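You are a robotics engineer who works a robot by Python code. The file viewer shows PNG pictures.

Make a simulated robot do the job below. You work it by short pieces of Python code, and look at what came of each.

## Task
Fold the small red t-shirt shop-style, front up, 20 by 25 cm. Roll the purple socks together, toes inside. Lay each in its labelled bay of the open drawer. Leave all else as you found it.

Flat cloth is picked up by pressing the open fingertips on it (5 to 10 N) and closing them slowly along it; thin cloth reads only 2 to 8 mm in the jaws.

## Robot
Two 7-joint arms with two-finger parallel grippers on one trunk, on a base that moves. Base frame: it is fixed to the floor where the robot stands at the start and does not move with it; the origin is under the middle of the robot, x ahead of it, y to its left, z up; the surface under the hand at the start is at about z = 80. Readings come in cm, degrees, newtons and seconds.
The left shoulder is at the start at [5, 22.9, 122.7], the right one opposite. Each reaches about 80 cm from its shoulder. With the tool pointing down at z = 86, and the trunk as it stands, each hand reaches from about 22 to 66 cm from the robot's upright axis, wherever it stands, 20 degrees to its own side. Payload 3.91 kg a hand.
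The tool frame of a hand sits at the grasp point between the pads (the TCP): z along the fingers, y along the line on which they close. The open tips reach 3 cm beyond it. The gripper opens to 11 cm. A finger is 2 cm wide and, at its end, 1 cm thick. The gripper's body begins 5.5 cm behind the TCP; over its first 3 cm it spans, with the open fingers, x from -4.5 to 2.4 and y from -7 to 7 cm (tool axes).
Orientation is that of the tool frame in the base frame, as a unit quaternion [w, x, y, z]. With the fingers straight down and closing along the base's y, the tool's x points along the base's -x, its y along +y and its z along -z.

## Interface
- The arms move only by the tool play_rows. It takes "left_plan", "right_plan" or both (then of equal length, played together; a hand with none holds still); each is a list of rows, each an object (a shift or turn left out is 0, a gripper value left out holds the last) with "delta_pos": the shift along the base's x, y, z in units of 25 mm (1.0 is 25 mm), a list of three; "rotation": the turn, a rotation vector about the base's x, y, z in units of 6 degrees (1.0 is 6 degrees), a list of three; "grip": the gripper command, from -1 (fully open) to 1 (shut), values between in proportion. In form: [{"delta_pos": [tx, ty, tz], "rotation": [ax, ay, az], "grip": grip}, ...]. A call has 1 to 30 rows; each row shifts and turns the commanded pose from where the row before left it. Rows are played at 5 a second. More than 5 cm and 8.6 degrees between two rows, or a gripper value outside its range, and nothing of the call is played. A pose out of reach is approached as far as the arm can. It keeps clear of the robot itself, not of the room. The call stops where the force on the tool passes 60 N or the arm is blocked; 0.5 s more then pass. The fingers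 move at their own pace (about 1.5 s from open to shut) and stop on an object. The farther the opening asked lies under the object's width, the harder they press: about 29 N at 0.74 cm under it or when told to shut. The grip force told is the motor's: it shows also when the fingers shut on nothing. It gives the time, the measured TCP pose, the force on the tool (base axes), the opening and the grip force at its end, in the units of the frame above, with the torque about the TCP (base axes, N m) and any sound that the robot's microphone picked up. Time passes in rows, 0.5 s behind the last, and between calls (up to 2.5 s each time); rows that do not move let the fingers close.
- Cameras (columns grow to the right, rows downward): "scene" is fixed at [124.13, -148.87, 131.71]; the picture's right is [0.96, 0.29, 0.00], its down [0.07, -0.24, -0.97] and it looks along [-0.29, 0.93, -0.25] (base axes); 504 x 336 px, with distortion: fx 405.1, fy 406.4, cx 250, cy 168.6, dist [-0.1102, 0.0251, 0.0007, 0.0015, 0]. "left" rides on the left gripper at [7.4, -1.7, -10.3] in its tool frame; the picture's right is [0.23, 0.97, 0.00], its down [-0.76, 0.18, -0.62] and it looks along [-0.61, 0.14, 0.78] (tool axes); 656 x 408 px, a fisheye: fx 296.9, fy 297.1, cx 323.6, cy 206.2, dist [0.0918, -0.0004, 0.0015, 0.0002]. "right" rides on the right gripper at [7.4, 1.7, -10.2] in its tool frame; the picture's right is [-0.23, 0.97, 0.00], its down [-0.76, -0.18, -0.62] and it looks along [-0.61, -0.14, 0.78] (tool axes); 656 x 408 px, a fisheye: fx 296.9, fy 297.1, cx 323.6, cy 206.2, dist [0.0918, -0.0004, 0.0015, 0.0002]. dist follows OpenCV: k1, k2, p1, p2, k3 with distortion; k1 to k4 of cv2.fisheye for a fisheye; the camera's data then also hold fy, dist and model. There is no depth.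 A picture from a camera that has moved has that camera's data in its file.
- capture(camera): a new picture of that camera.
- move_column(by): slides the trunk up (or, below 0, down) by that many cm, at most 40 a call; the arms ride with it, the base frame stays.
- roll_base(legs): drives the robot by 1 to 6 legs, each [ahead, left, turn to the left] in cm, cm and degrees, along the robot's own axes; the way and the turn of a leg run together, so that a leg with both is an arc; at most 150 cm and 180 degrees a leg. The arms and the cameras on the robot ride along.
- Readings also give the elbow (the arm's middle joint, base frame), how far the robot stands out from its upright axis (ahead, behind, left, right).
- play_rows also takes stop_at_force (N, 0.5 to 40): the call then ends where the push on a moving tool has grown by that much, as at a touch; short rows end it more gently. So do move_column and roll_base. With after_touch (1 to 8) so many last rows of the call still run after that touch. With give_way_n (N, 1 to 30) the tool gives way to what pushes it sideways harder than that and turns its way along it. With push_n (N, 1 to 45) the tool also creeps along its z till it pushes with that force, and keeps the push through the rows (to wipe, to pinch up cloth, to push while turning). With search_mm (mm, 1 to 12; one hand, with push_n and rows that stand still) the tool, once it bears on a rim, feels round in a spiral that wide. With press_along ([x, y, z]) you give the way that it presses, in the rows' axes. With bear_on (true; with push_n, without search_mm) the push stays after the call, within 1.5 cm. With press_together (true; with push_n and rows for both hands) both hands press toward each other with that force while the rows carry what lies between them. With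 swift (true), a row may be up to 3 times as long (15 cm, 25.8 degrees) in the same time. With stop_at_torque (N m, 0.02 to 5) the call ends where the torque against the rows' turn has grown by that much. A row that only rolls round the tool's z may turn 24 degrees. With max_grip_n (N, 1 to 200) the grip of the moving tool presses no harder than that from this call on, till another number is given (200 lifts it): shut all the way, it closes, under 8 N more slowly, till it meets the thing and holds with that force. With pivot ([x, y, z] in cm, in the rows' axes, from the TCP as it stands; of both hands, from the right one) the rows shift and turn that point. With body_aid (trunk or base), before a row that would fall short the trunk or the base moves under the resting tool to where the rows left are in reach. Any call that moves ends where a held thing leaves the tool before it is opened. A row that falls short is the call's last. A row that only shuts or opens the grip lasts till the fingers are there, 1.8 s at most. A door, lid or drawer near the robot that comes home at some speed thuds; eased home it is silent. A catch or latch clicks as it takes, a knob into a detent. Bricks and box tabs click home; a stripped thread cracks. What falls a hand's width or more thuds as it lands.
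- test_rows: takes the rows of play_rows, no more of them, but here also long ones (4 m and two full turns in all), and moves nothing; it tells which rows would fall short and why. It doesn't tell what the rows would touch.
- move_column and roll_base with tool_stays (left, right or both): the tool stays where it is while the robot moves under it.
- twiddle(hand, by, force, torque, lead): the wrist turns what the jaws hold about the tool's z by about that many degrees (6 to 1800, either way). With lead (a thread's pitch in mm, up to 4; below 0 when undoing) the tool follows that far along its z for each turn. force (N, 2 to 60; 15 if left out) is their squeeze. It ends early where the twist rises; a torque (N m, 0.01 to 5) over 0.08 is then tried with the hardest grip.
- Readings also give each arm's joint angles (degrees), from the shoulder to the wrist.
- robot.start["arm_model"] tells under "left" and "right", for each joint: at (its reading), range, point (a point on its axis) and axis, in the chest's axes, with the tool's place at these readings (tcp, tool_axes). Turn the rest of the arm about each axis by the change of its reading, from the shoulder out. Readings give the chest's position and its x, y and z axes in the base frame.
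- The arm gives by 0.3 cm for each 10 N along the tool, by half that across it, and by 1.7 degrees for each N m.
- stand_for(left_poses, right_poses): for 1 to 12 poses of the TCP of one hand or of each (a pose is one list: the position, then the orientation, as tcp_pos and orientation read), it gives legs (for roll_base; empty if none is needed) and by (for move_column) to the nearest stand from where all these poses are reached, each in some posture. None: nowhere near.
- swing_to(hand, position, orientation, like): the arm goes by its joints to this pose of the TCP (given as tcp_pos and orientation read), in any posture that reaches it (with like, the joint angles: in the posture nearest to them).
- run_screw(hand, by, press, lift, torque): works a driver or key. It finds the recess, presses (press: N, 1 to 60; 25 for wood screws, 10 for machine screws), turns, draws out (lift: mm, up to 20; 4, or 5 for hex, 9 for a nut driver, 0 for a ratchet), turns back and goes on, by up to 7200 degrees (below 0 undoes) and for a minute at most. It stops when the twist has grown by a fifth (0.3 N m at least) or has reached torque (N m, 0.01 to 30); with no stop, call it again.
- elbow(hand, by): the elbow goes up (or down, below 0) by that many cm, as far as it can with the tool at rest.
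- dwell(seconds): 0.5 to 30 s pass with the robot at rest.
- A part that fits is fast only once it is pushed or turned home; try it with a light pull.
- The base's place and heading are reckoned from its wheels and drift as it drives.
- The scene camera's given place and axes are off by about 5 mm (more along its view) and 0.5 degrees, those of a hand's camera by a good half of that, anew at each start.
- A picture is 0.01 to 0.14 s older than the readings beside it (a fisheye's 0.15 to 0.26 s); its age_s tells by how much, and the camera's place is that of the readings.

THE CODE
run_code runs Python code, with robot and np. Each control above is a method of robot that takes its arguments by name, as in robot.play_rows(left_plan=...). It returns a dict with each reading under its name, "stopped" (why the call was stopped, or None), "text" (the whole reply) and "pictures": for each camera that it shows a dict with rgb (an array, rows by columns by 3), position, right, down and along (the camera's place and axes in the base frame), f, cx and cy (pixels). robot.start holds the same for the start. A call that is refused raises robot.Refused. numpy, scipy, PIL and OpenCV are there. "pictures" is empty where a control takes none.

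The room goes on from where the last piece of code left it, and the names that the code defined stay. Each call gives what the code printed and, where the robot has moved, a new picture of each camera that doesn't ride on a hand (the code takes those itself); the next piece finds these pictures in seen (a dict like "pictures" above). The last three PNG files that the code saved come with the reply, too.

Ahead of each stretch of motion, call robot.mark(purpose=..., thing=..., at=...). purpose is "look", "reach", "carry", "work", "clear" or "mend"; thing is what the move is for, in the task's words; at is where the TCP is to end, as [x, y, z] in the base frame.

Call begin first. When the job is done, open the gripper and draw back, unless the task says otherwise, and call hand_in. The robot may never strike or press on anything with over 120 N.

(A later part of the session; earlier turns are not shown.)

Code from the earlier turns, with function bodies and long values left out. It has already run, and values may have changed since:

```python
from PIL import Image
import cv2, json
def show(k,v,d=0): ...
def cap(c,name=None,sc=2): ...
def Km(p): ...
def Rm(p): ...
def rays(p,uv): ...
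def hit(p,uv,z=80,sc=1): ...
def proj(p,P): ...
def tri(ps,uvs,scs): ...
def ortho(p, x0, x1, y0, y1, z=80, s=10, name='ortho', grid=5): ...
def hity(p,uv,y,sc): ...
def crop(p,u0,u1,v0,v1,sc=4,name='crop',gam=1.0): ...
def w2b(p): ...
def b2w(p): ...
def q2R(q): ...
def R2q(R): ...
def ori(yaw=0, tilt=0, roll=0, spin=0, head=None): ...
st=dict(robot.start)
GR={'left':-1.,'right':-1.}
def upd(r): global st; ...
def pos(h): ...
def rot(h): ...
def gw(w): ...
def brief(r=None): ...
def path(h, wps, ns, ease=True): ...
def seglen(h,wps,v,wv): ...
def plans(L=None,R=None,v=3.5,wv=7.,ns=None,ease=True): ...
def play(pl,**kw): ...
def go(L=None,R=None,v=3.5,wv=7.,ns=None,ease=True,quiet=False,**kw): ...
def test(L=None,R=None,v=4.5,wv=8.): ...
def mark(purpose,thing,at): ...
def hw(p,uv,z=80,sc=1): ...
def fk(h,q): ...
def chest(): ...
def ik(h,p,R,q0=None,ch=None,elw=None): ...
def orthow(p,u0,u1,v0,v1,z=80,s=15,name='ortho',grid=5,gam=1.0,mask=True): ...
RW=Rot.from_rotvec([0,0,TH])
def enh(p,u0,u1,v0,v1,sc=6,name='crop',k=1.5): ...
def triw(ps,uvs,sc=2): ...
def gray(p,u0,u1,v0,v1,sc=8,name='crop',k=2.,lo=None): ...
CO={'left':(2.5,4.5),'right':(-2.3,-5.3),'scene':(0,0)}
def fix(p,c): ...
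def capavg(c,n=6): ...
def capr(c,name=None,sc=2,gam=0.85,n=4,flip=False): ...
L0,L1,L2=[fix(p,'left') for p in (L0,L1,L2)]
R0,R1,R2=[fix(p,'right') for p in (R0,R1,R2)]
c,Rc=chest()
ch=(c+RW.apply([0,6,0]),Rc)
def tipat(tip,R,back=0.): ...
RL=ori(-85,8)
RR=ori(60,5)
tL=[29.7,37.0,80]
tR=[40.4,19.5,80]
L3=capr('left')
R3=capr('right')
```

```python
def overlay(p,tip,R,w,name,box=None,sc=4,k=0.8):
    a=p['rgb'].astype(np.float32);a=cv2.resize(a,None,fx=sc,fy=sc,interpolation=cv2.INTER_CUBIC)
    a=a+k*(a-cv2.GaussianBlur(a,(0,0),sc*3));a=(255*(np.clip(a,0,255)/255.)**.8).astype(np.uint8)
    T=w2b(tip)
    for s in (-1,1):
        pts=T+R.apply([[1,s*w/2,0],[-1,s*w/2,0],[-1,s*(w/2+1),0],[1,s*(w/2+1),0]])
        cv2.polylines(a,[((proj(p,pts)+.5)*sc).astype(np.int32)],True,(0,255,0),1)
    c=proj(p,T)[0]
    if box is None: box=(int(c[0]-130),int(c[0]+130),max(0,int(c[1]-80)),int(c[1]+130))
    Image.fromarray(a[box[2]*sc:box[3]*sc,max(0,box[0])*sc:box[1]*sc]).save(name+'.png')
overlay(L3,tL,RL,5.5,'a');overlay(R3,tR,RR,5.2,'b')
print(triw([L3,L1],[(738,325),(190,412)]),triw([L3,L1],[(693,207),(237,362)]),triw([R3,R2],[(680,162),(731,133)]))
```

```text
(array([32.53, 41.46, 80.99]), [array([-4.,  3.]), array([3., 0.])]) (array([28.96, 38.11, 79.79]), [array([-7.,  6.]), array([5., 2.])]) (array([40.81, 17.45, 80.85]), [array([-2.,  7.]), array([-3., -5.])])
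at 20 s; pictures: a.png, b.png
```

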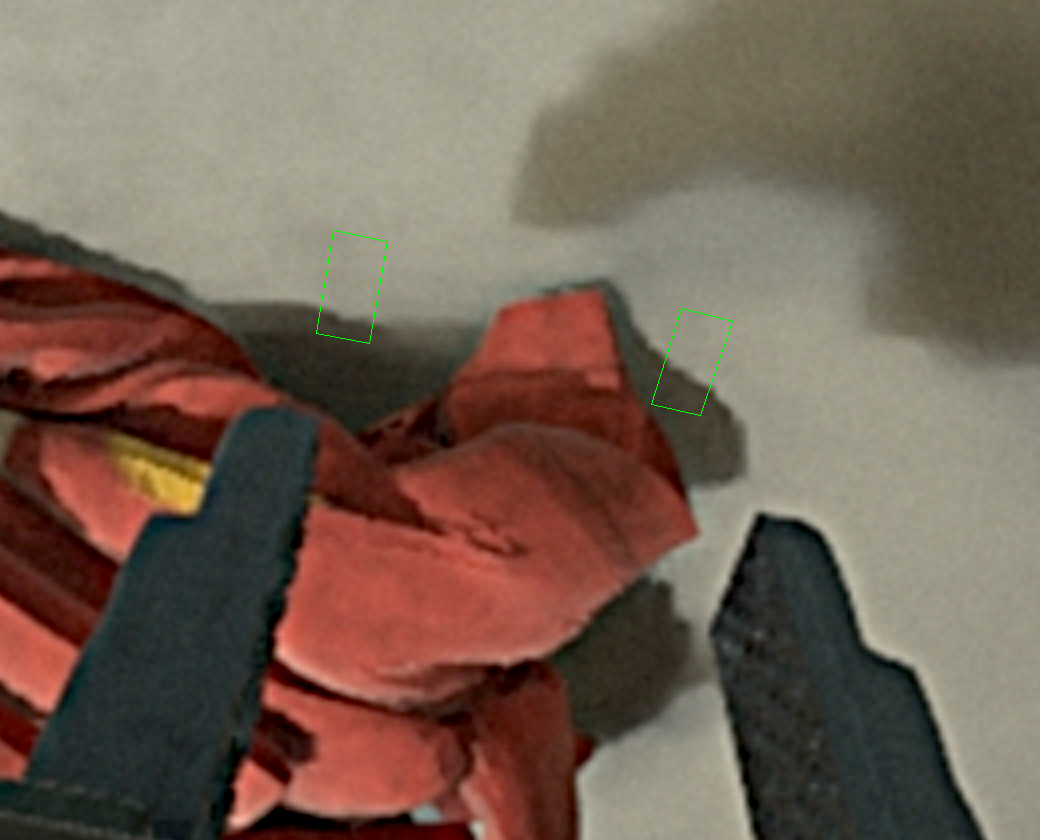

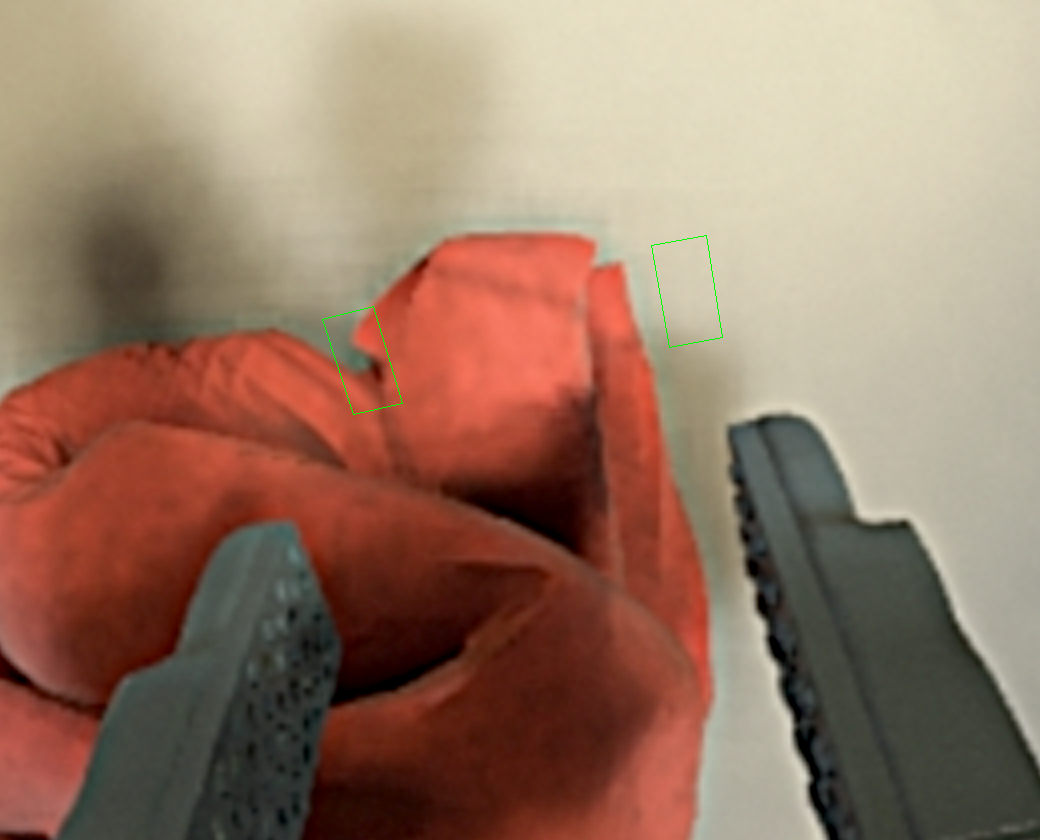

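```python
def still(n,g): return [dict(delta_pos=[0,0,0],rotation=[0,0,0],grip=float(g)) for i in range(n)]
def pinch(hands,push=6,pre=4,n=7,post=2,**kw):
    pl={}
    for h in hands:
        g0=GR[h];pl[h+'_plan']=still(pre,g0)+[dict(grip=float(g)) for g in np.linspace(g0,1,n+1)[1:]]+still(post,1)
    r=play(pl,push_n=push,**kw);brief(r);return r
tL=np.array([30.4,38.2,80]);tR=np.array([40.1,19.0,80])
mark('reach','red t-shirt sleeves',tipat(tL,RL))
go(L=[(tipat(tL,RL,4),RL,gw(6.3)),(tipat(tL,RL,0.9),RL,gw(6.3))],R=[(tipat(tR,RR,4),RR),(tipat(tR,RR,0.9),RR)],v=1.6)
pinch(['left','right'])
L4=capr('left');R4=capr('right')
```

```text
left [29.9  38.18 83.87] z-axis [ 0.14  0.01 -0.99] F [1.0, 2.6, -0.9] w 6.18 gf 0.0 q [ 65  -1 -73  32  69 -73 -54] el [ 12.92  12.6  110.09]
right [40.38 18.75 83.84] z-axis [-0.08  0.05 -1.  ] F [0.0, -0.9, 0.2] w 5.16 gf 0.1 q [ 53  28 -82 101  55 -81  10] el [ 69.27   6.13 106.01]
t 22.1 base [ 32.9  -20.83] -1.3 chest z 122.75
  > left joints allow a turn about the tool's z of: [120.0, -230.0]
  > right joints allow a turn about the tool's z of: [200.0, -190.0]
left [29.96 38.35 83.51] z-axis [ 0.14  0.02 -0.99] F [-0.8, 5.0, 6.4] w 0.39 gf 29.1 q [ 65  -2 -72  29  68 -72 -55] el [ 13.53  12.58 110.11]
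right [40.22 18.93 83.18] z-axis [-0.08  0.05 -1.  ] F [0.9, -0.3, 5.8] w 0.75 gf 3.8 q [ 52  28 -82  99  55 -80  10] el [ 68.98   6.05 105.7 ]
t 31.0 base [ 32.9  -20.82] -1.3 chest z 122.75
  > left joints allow a turn about the tool's z of: [110.0, -230.0]
  > right joints allow a turn about the tool's z of: [200.0, -190.0]
at 31 s; pictures: scene, left.png, right.png
```

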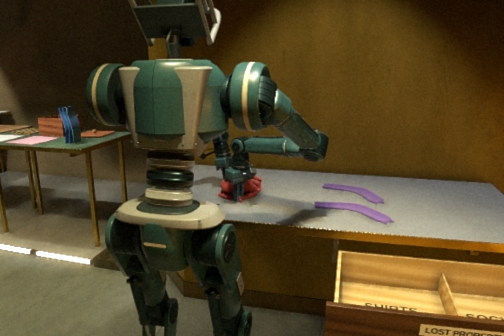

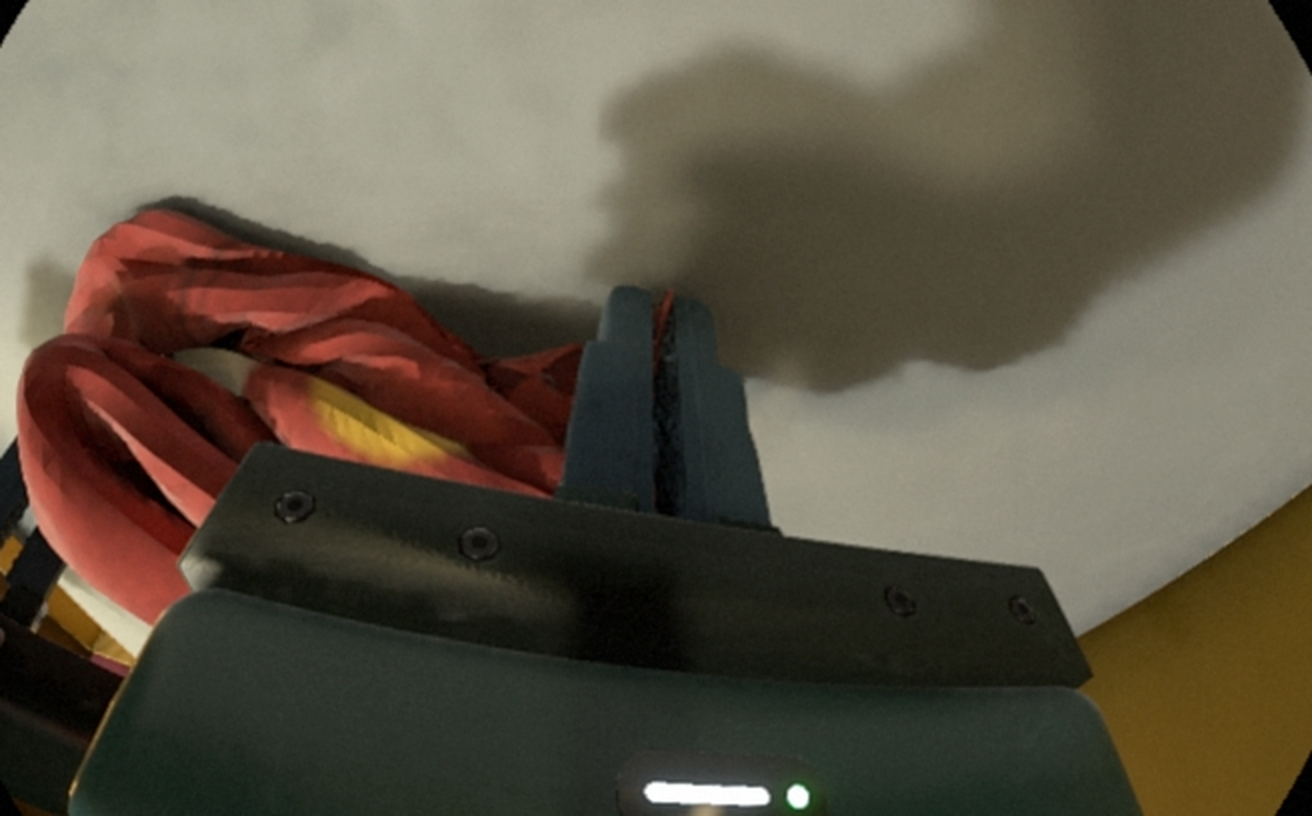

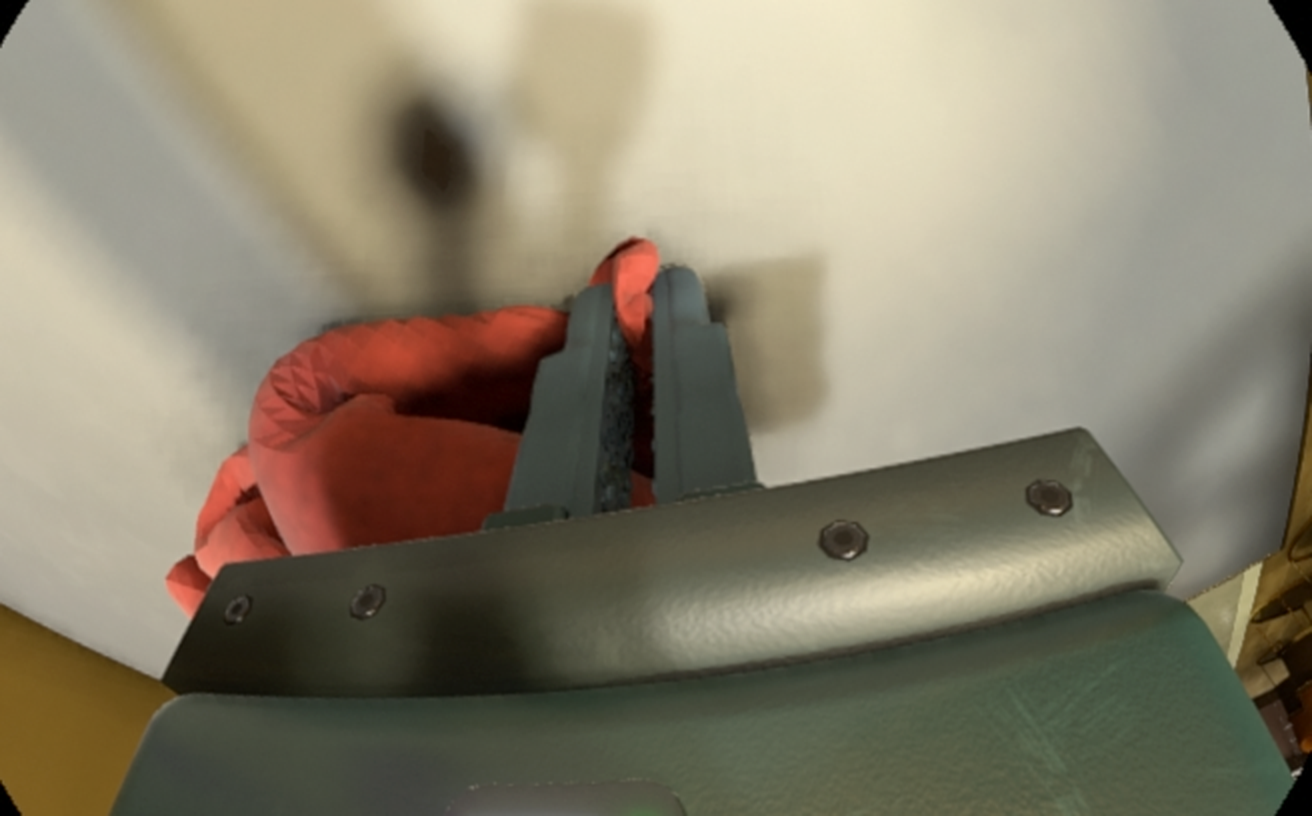

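```python
HL=ori(-90,15,40);HR=ori(90,15,-40)
Lw=[([29,37.5,88],RL),([20,32,108],ori(-90,12,15)),([15,28,130],HL)]
Rw=[([41,19.5,88],RR),([47,24,108],ori(80,10,-15)),([52,28,130],HR)]
test(Lw,Rw)
mark('work','red t-shirt',[15,28,130])
go(L=Lw,R=Rw,v=2.8)
L5=capr('left');R5=capr('right');S5=capavg('scene',3);crop(S5,100,380,20,260,4,'sc',0.8)
```

```text
every row is in reach
left [ 15.75  27.76 129.72] z-axis [ 0.28  0.61 -0.74] F [18.7, 3.8, -2.6] w 0.36 gf 28.7 q [ 91  46 -48 110  78 -96 -37] el [-10.87   7.35 124.31]
right [ 51.38  27.72 129.64] z-axis [-0.28  0.61 -0.74] F [-19.6, -2.8, -0.5] w 0.51 gf 29.0 q [ 93  47 -52 109  81 -93 -38] el [ 77.84   5.39 125.21]
t 35.5 base [ 32.9  -20.83] -1.3 chest z 122.69
  > left joints allow a turn about the tool's z of: [130.0, -210.0]
  > right joints allow a turn about the tool's z of: [210.0, -130.0]
at 37 s; pictures: scene, left.png, right.png, sc.png
```

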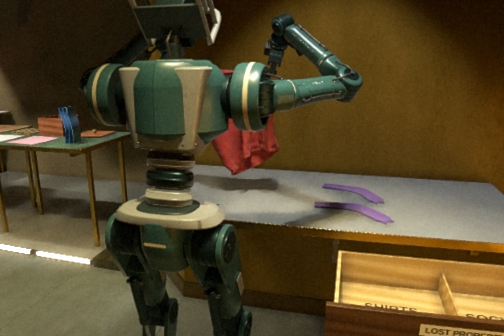

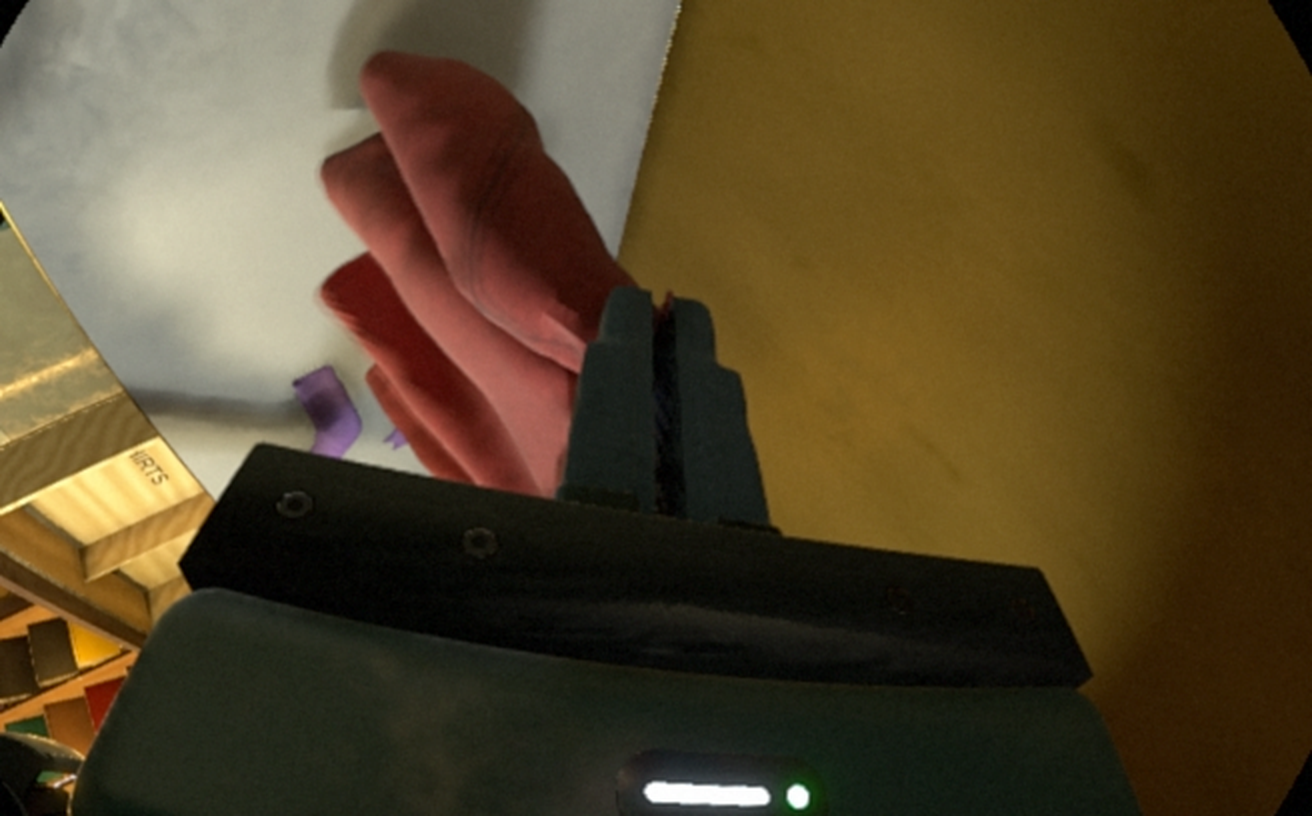

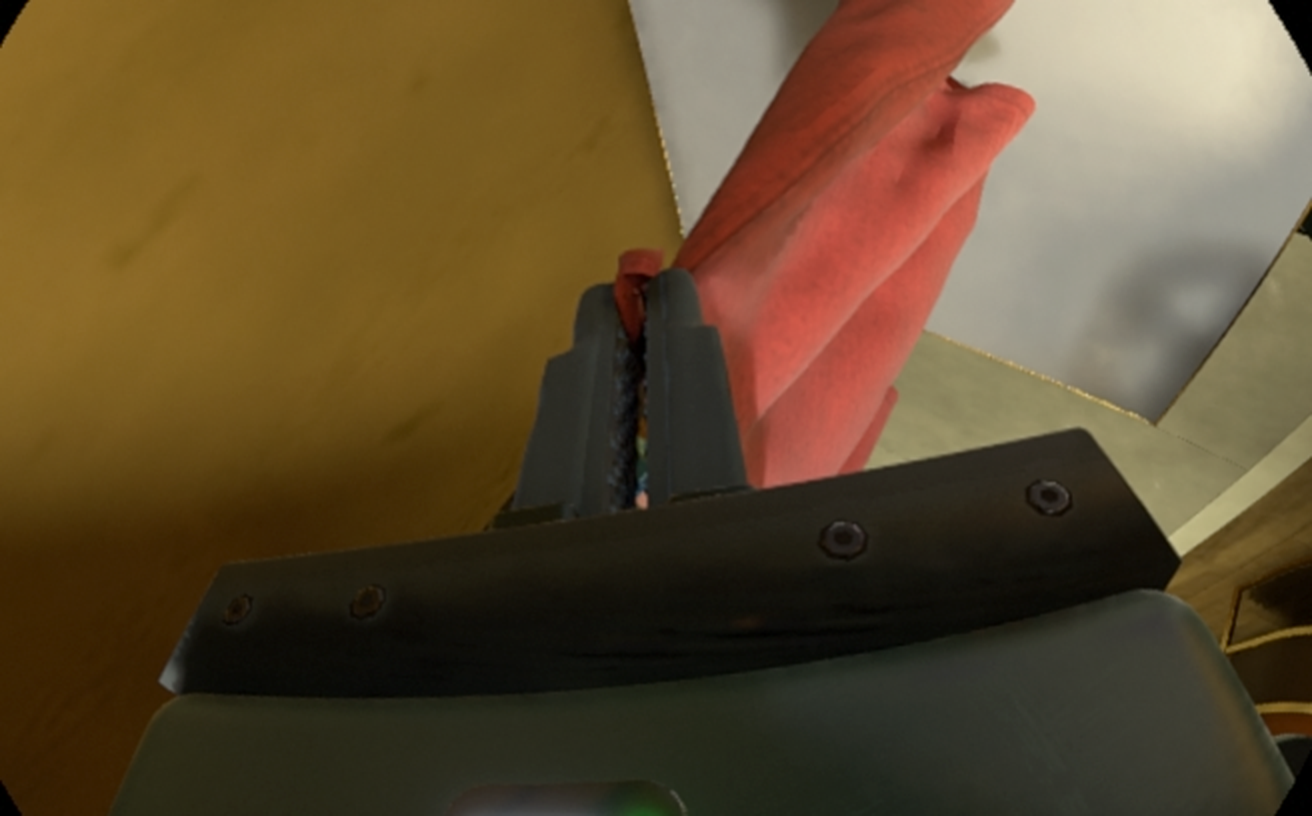

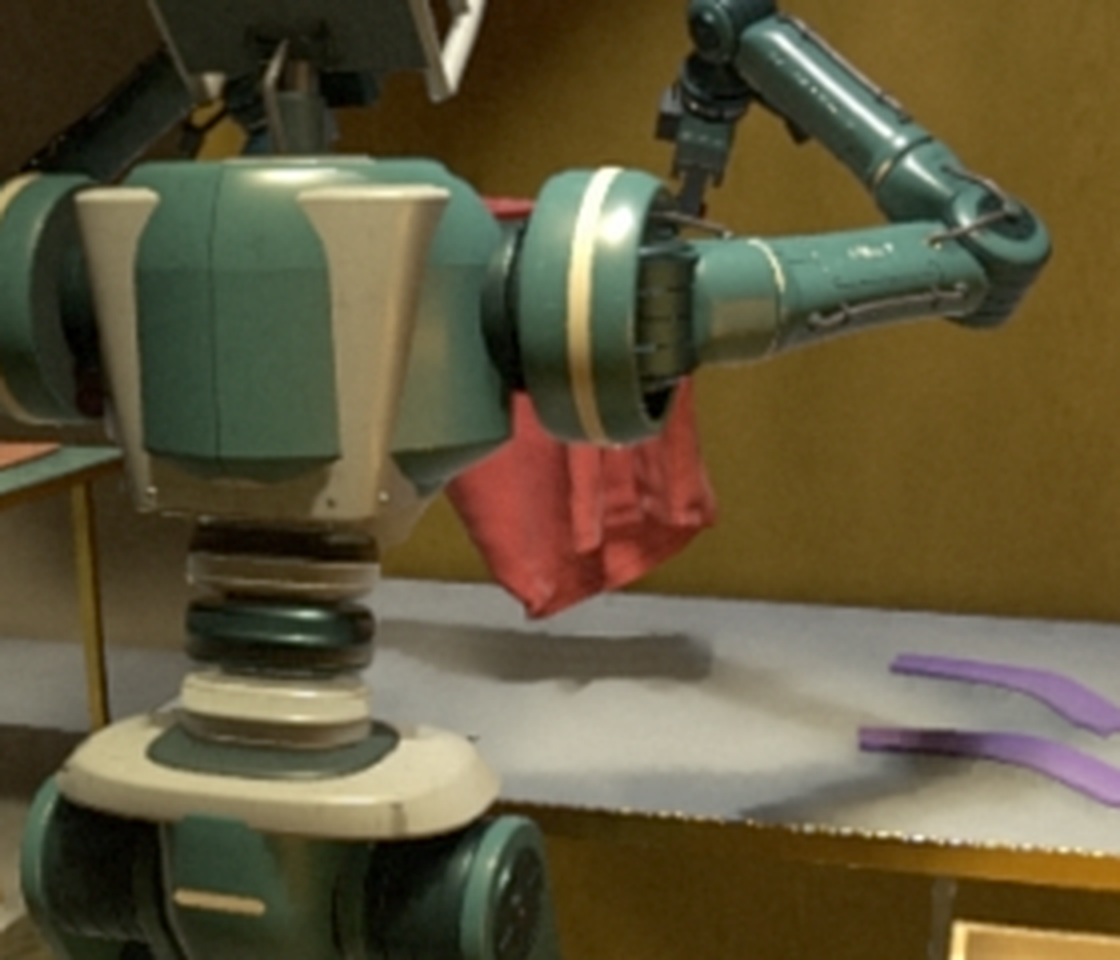

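```python
mark('work','red t-shirt',[17,27.7,129.7])
go(L=[([17.3,27.7,129.7],HL)],R=[([49.9,27.7,129.7],HR)],ns=[2])
L5=capavg('left',6);R5=capavg('right',6);S5=capavg('scene',6)
enh(L5,140,350,10,260,4,'a',1);enh(R5,300,530,0,250,4,'b',1);enh(S5,190,300,90,190,9,'c',1)
def hitv(p,uv,v,sc=1):
    r=RW.inv().apply(rays(p,(np.array(uv,float).reshape(-1,2)+.5)/sc-.5));o=b2w(p['position'])
    return o+r*((v-o[1])/r[:,1])[:,None]
print(hitv(S5,[(233,174),(279,150),(211,141)],30))
```

```text
left [ 16.77  27.72 129.68] z-axis [ 0.24  0.63 -0.74] F [8.8, 3.0, -2.7] w 0.36 gf 29.3 q [ 92  44 -50 111  76 -98 -33] el [ -9.82   8.19 124.89]
right [ 50.38  27.77 129.8 ] z-axis [-0.25  0.63 -0.74] F [-9.0, -2.2, -0.4] w 0.51 gf 28.8 q [ 94  45 -53 109  78 -94 -36] el [ 76.99   6.12 125.61]
t 37.6 base [ 32.9  -20.83] -1.3 chest z 122.69
  > left joints allow a turn about the tool's z of: [140.0, -210.0]
  > right joints allow a turn about the tool's z of: [210.0, -130.0]
[[ 33.07  30.    88.71]
 [ 51.63  30.    99.5 ]
 [ 24.02  30.   101.75]]
at 39 s; pictures: scene, a.png, b.png, c.png
```

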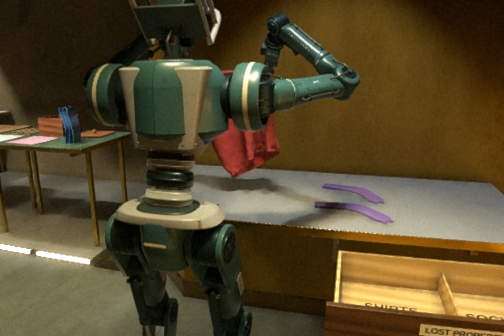

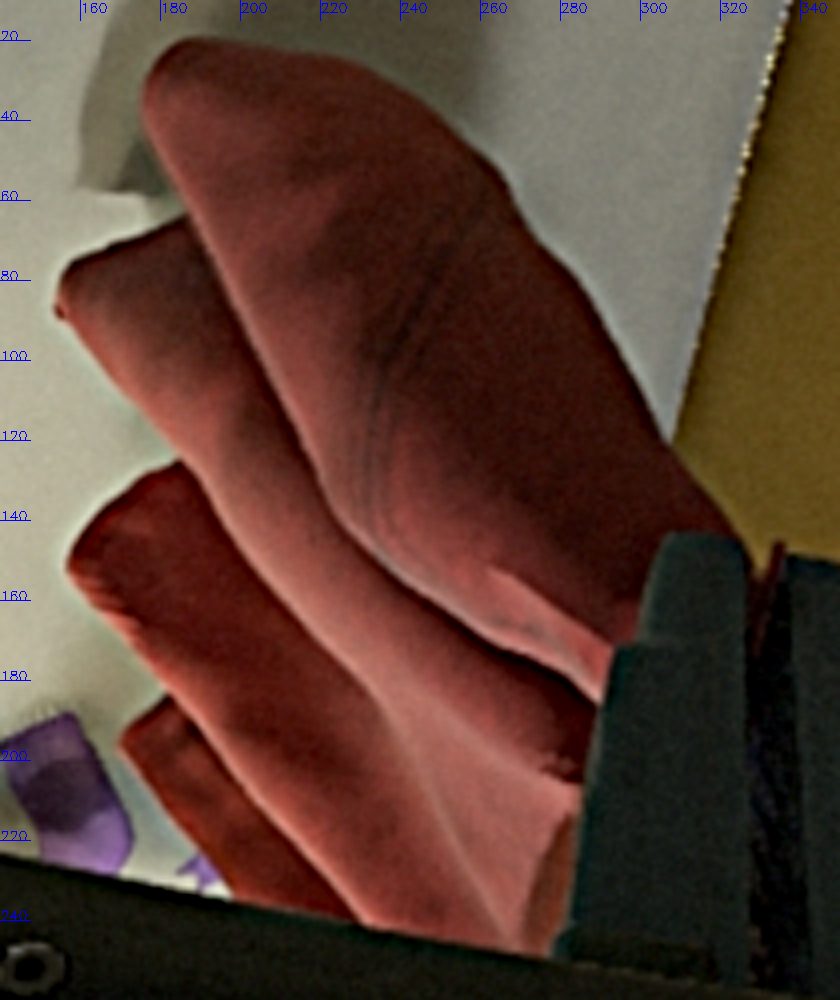

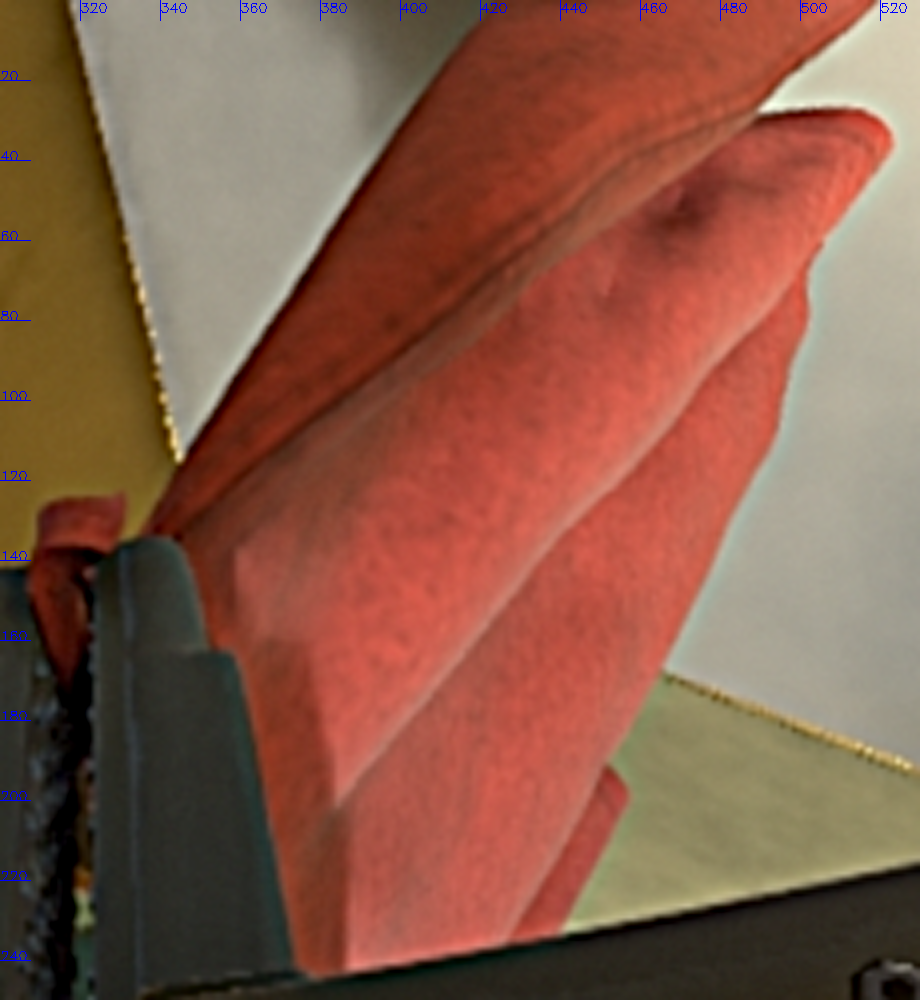

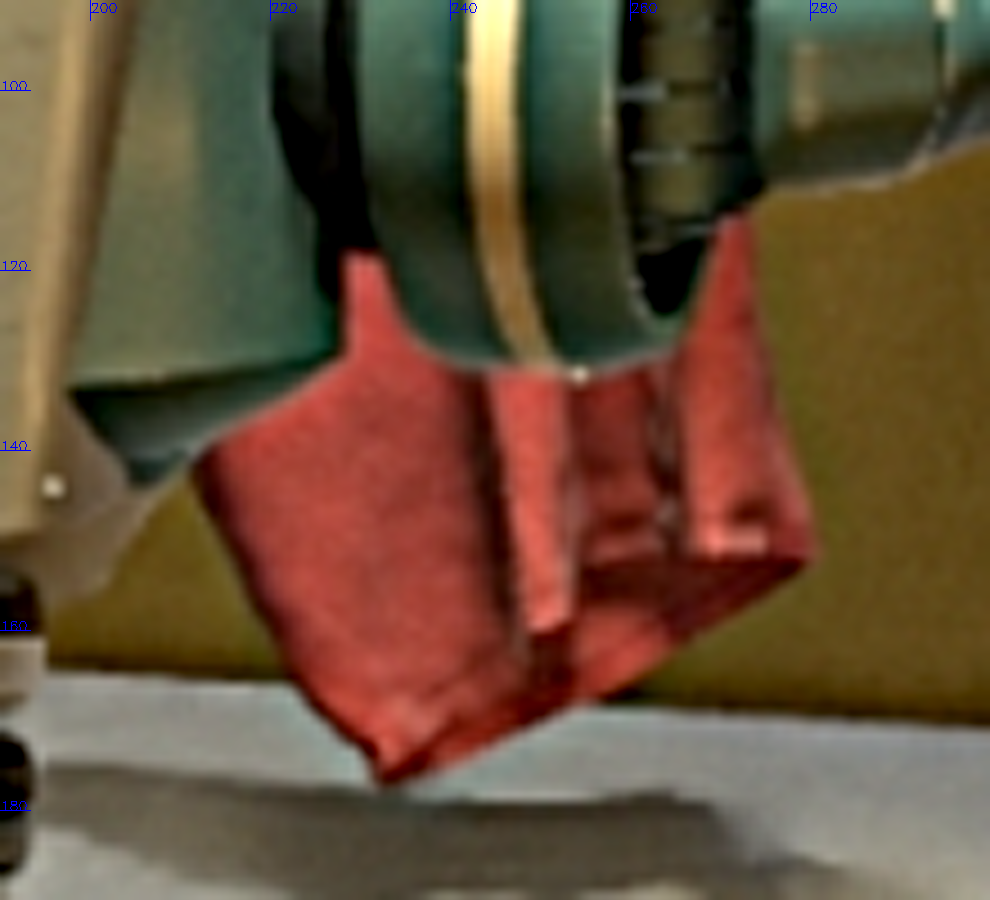

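```python
def pair(uL,uR,v,z,rl,t=15,yw=90):
    a=ori(-yw,t,rl);b=ori(yw,t,-rl)
    return (tipat([uL,v,z],a),a),(tipat([uR,v,z],b),b)
seq=[pair(18.3,48.9,9,123,30,20),pair(18.3,48.9,8,117,25,20),pair(18.3,48.9,16,105,22),pair(18.3,48.9,32,92,20),pair(18.3,48.9,44,85,18),pair(18.3,48.9,48,81.8,15)]
Lw=[s[0] for s in seq];Rw=[s[1] for s in seq]
test(Lw,Rw);
```

```text
left hand would fall short: row 5, 6 (row 5: joint 4 at its end (1 is at the shoulder); short by 0.7 cm and 0.0 degrees; the last pose is in reach with the trunk moved by -5.0 cm; with body_aid the robot looks for a place from which the rows are in reach)
right hand would fall short: row 6 (row 6: joint 4 at its end (1 is at the shoulder); short by 4.5 cm and 3.0 degrees; the last pose is in reach with the trunk moved by -5.0 cm; with body_aid the robot looks for a place from which the rows are in reach)
at 39 s; pictures: scene
```

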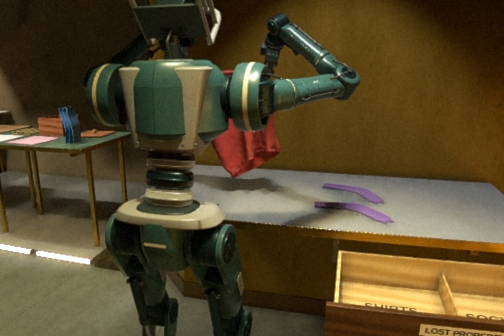

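```python
seq=[pair(18.3,48.9,9,123,30,20),pair(18.3,48.9,7,117,25,20),pair(18.3,48.9,15,105,28),pair(18.3,48.9,30,92,30),pair(18.3,48.9,42,85,32),pair(18.3,48.9,47,82.2,35)]
Lw=[s[0] for s in seq];Rw=[s[1] for s in seq]
r=test(Lw,Rw)
if 'every row' in r['text']:
    mark('work','red t-shirt',Lw[-1][0])
    go(L=Lw,R=Rw,v=3.0)
    L6=capr('left');R6=capr('right')
```

```text
left hand would fall short: row 5, 6, 7, 8, 9 (row 5: joint 4 at its end (1 is at the shoulder); short by 0.9 cm and 1.0 degrees; another posture of the arm reaches the last pose; with body_aid the robot looks for a place from which the rows are in reach)
right hand would fall short: row 6, 7, 8, 9 (row 6: joint 4 at its end (1 is at the shoulder); short by 4.7 cm and 3.0 degrees; another posture of the arm reaches the last pose; with body_aid the robot looks for a place from which the rows are in reach)
at 39 s; pictures: scene
```

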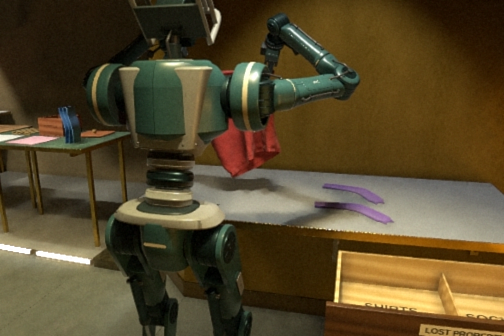

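```python
seq=[pair(18.3,48.9,13,122,12,25),pair(18.3,48.9,11,116,8,22),pair(18.3,48.9,18,104,15),pair(18.3,48.9,32,92,25),pair(18.3,48.9,43,85,30),pair(18.3,48.9,48,82.0,32)]
Lw=[s[0] for s in seq];Rw=[s[1] for s in seq]
r=test(Lw,Rw)
if 'every row' in r['text']:
    mark('work','red t-shirt',Lw[-1][0])
    go(L=Lw,R=Rw,v=3.0)
    L6=capr('left');R6=capr('right')
```

```text
every row is in reach
left [17.52 46.59 84.62] z-axis [ 0.26  0.51 -0.82] F [4.3, 3.0, -1.9] w 0.36 gf 29.1 q [ 58  21 -67  49  61 -43 -68] el [  1.31  10.11 107.52]
right [49.73 46.64 84.55] z-axis [-0.25  0.51 -0.82] F [-4.9, -1.7, 0.2] w 0.48 gf 28.7 q [ 59  19 -69  45  65 -42 -72] el [ 64.45   9.61 108.  ]
t 45.0 base [ 32.9  -20.83] -1.3 chest z 122.69
  > left joints allow a turn about the tool's z of: [110.0, -290.0]
  > right joints allow a turn about the tool's z of: [290.0, -100.0]
at 45 s; pictures: scene, left.png, right.png
```

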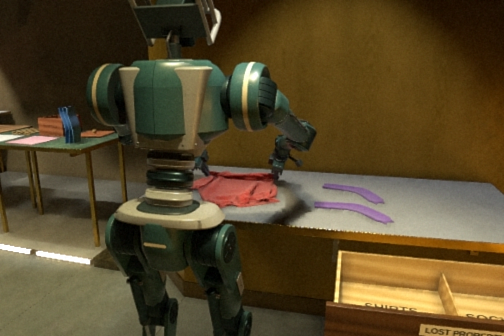

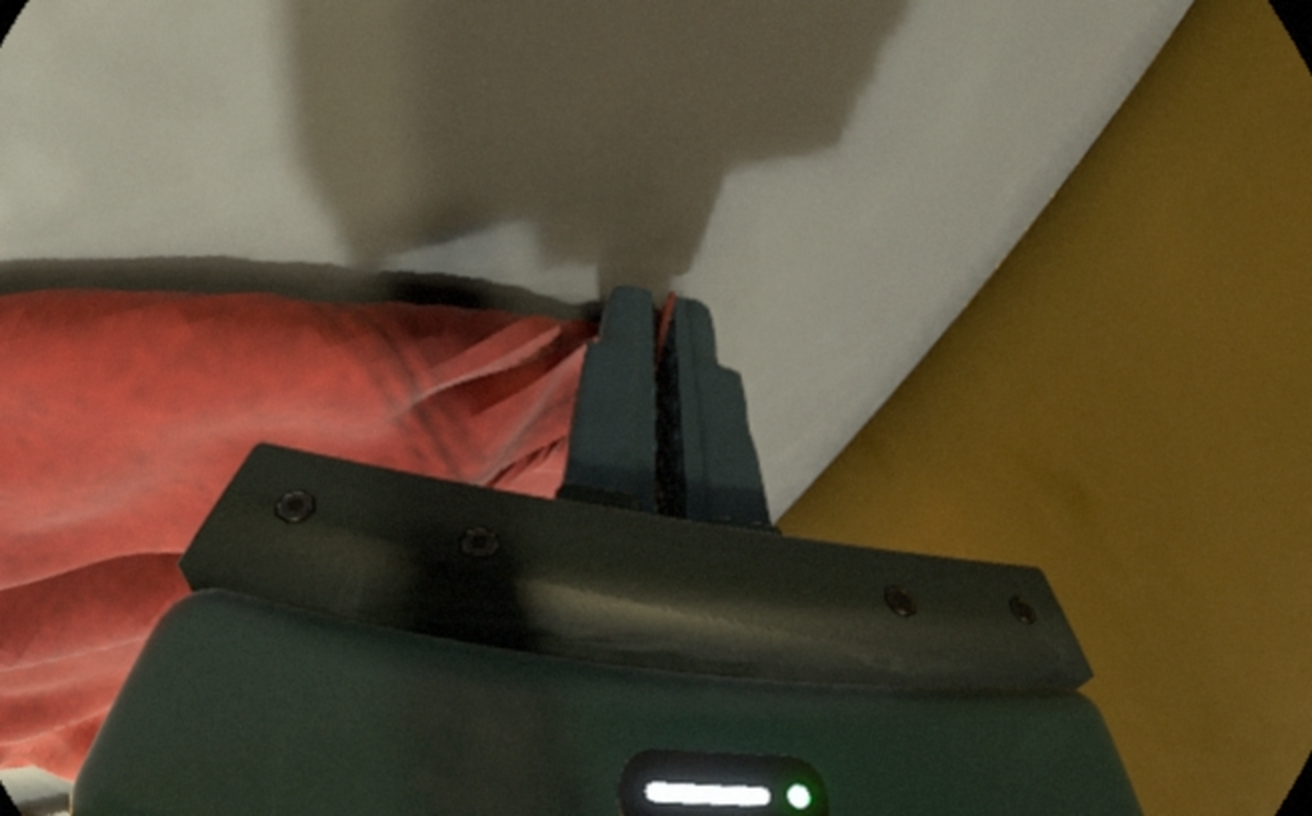

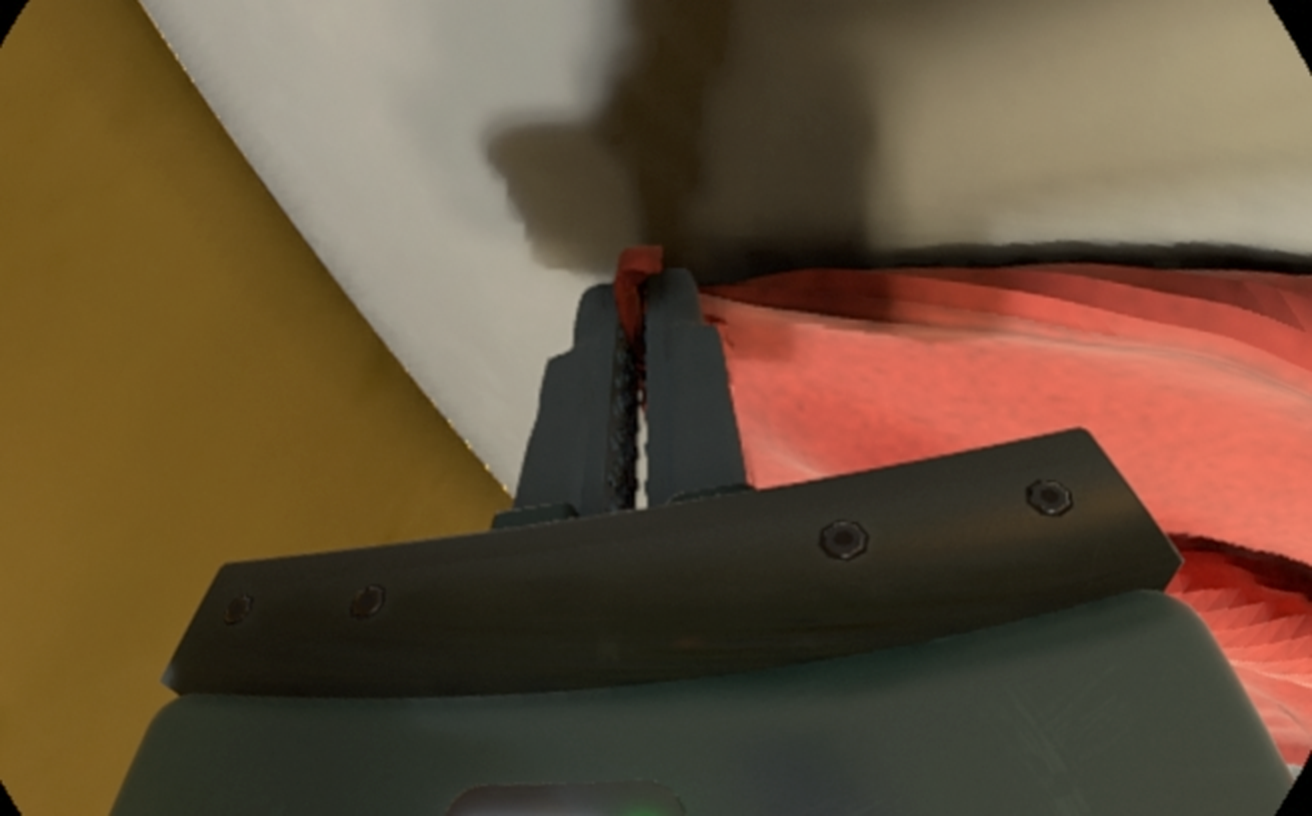

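```python
mark('clear','red t-shirt',[15,30,110])
a,b=pair(18.6,48.6,48,82.0,30)
go(L=[(a[0],a[1],gw(3))],R=[(b[0],b[1],gw(3))],ns=[3],quiet=True)
a,b=pair(16,51,47,90,20)
go(L=[(a[0],a[1],gw(5)),([17,30,111],ori(-90,12,0),-1)],R=[(b[0],b[1],gw(5)),([50,30,111],ori(90,12,0),-1)])
L7=capr('left');R7=capr('right')
```

```text
left [ 17.    29.86 110.96] z-axis [ 0.21  0.01 -0.98] F [1.1, 2.4, -1.3] w 10.98 gf 0.2 q [  79   37  -61   90   88 -102  -38] el [ -6.92  10.05 118.59]
right [ 50.02  29.99 111.04] z-axis [-0.21  0.   -0.98] F [0.3, -1.0, 0.1] w 10.98 gf 0.1 q [  80   36  -62   88   89 -102  -41] el [ 73.04   9.25 119.13]
t 48.9 base [ 32.9  -20.83] -1.3 chest z 122.69
  > left joints allow a turn about the tool's z of: [130.0, -210.0]
  > right joints allow a turn about the tool's z of: [210.0, -130.0]
at 49 s; pictures: scene, left.png, right.png
```

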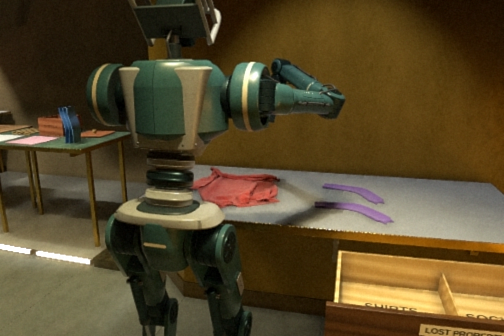

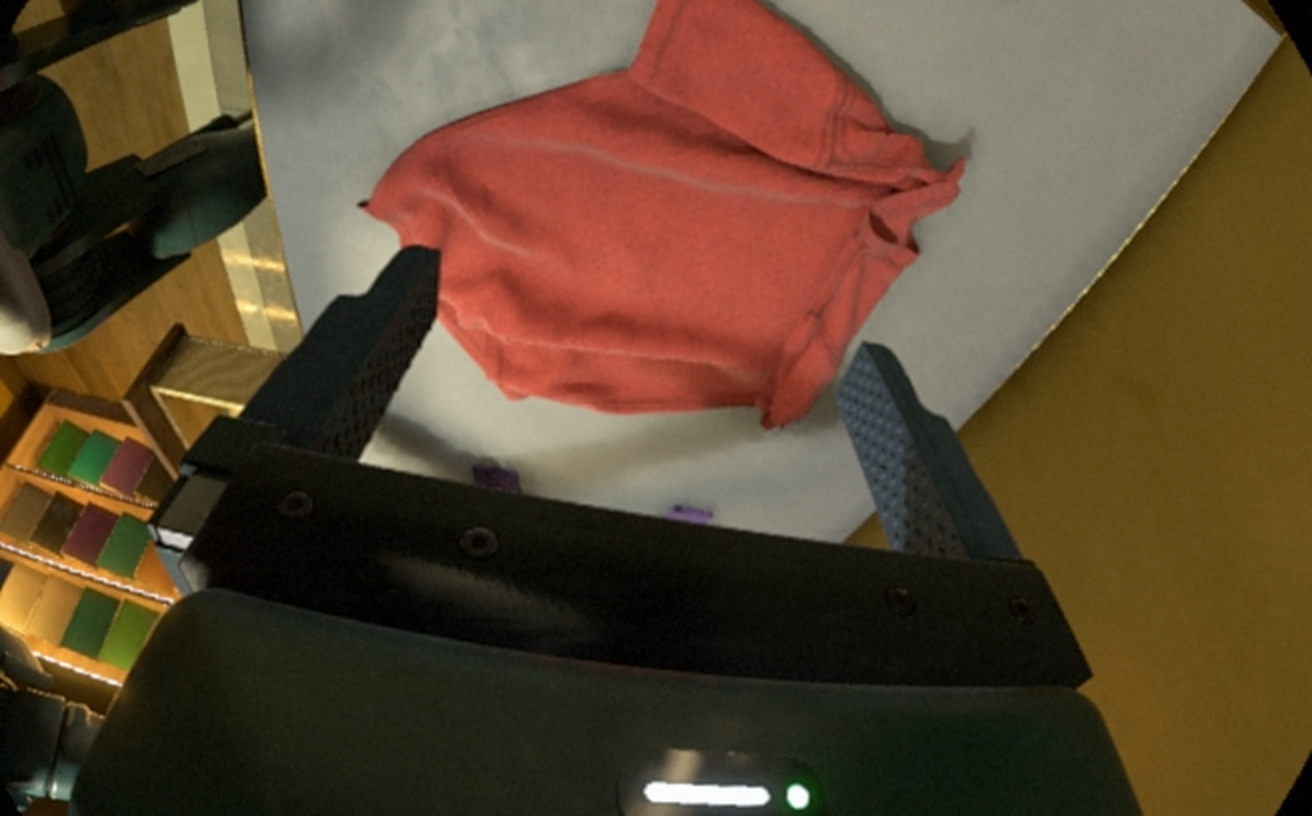

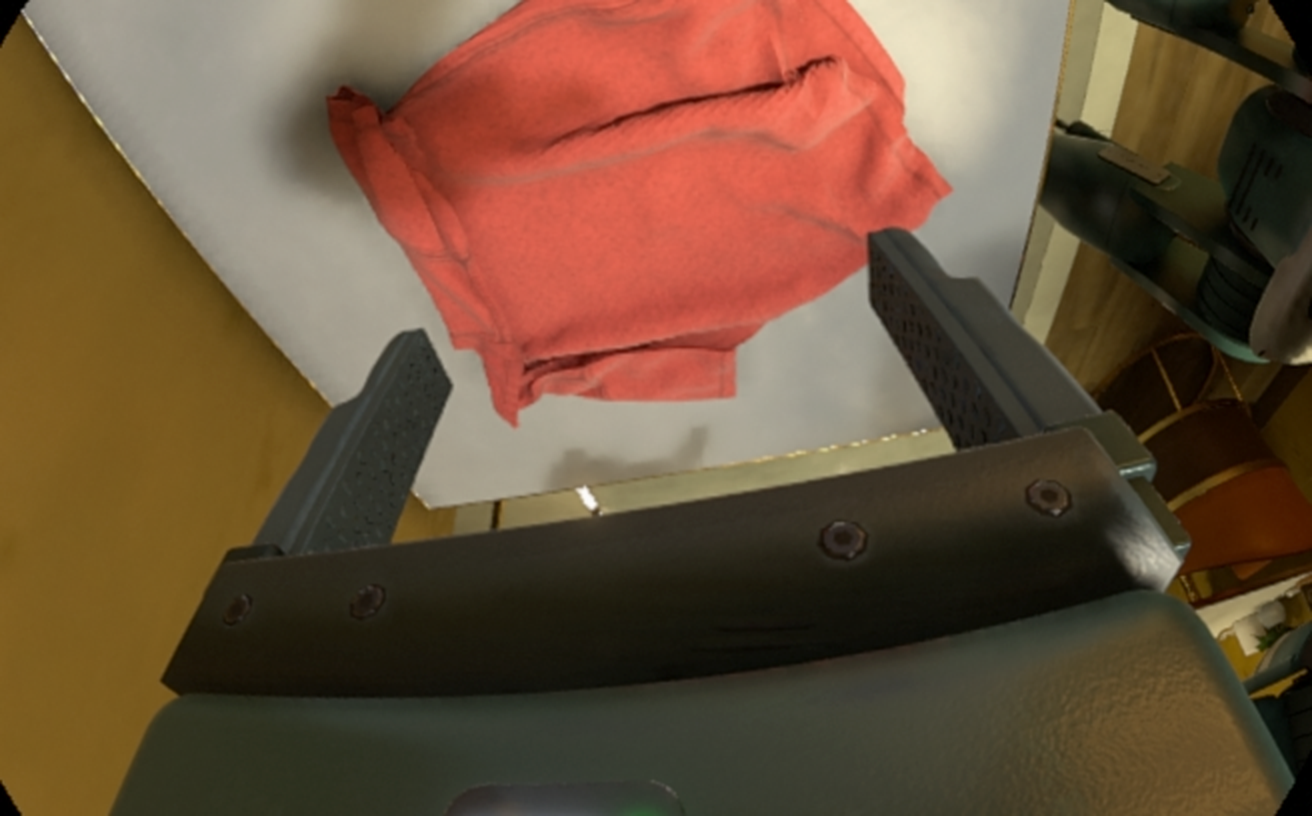

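```python
def sharpen(im,s,k=1.):
    a=im.astype(np.float32);a=a+k*(a-cv2.GaussianBlur(a,(0,0),s));return np.clip(a,0,255).astype(np.uint8)
def top(p,u0,u1,v0,v1,name,z=81,s=18,k=1.2,grid=5,gam=.9):
    q=dict(p);q['rgb']=sharpen(p['rgb'],3,k);return orthow(q,u0,u1,v0,v1,z=z,s=s,name=name,grid=grid,gam=gam)
L7=capavg('left',10);R7=capavg('right',10)
top(L7,2,62,2,58,'a');top(R7,2,62,2,58,'b');
enh(R7,150,290,30,225,5,'c',1.5)
```

```text
at 49 s; pictures: a.png, b.png, c.png
```

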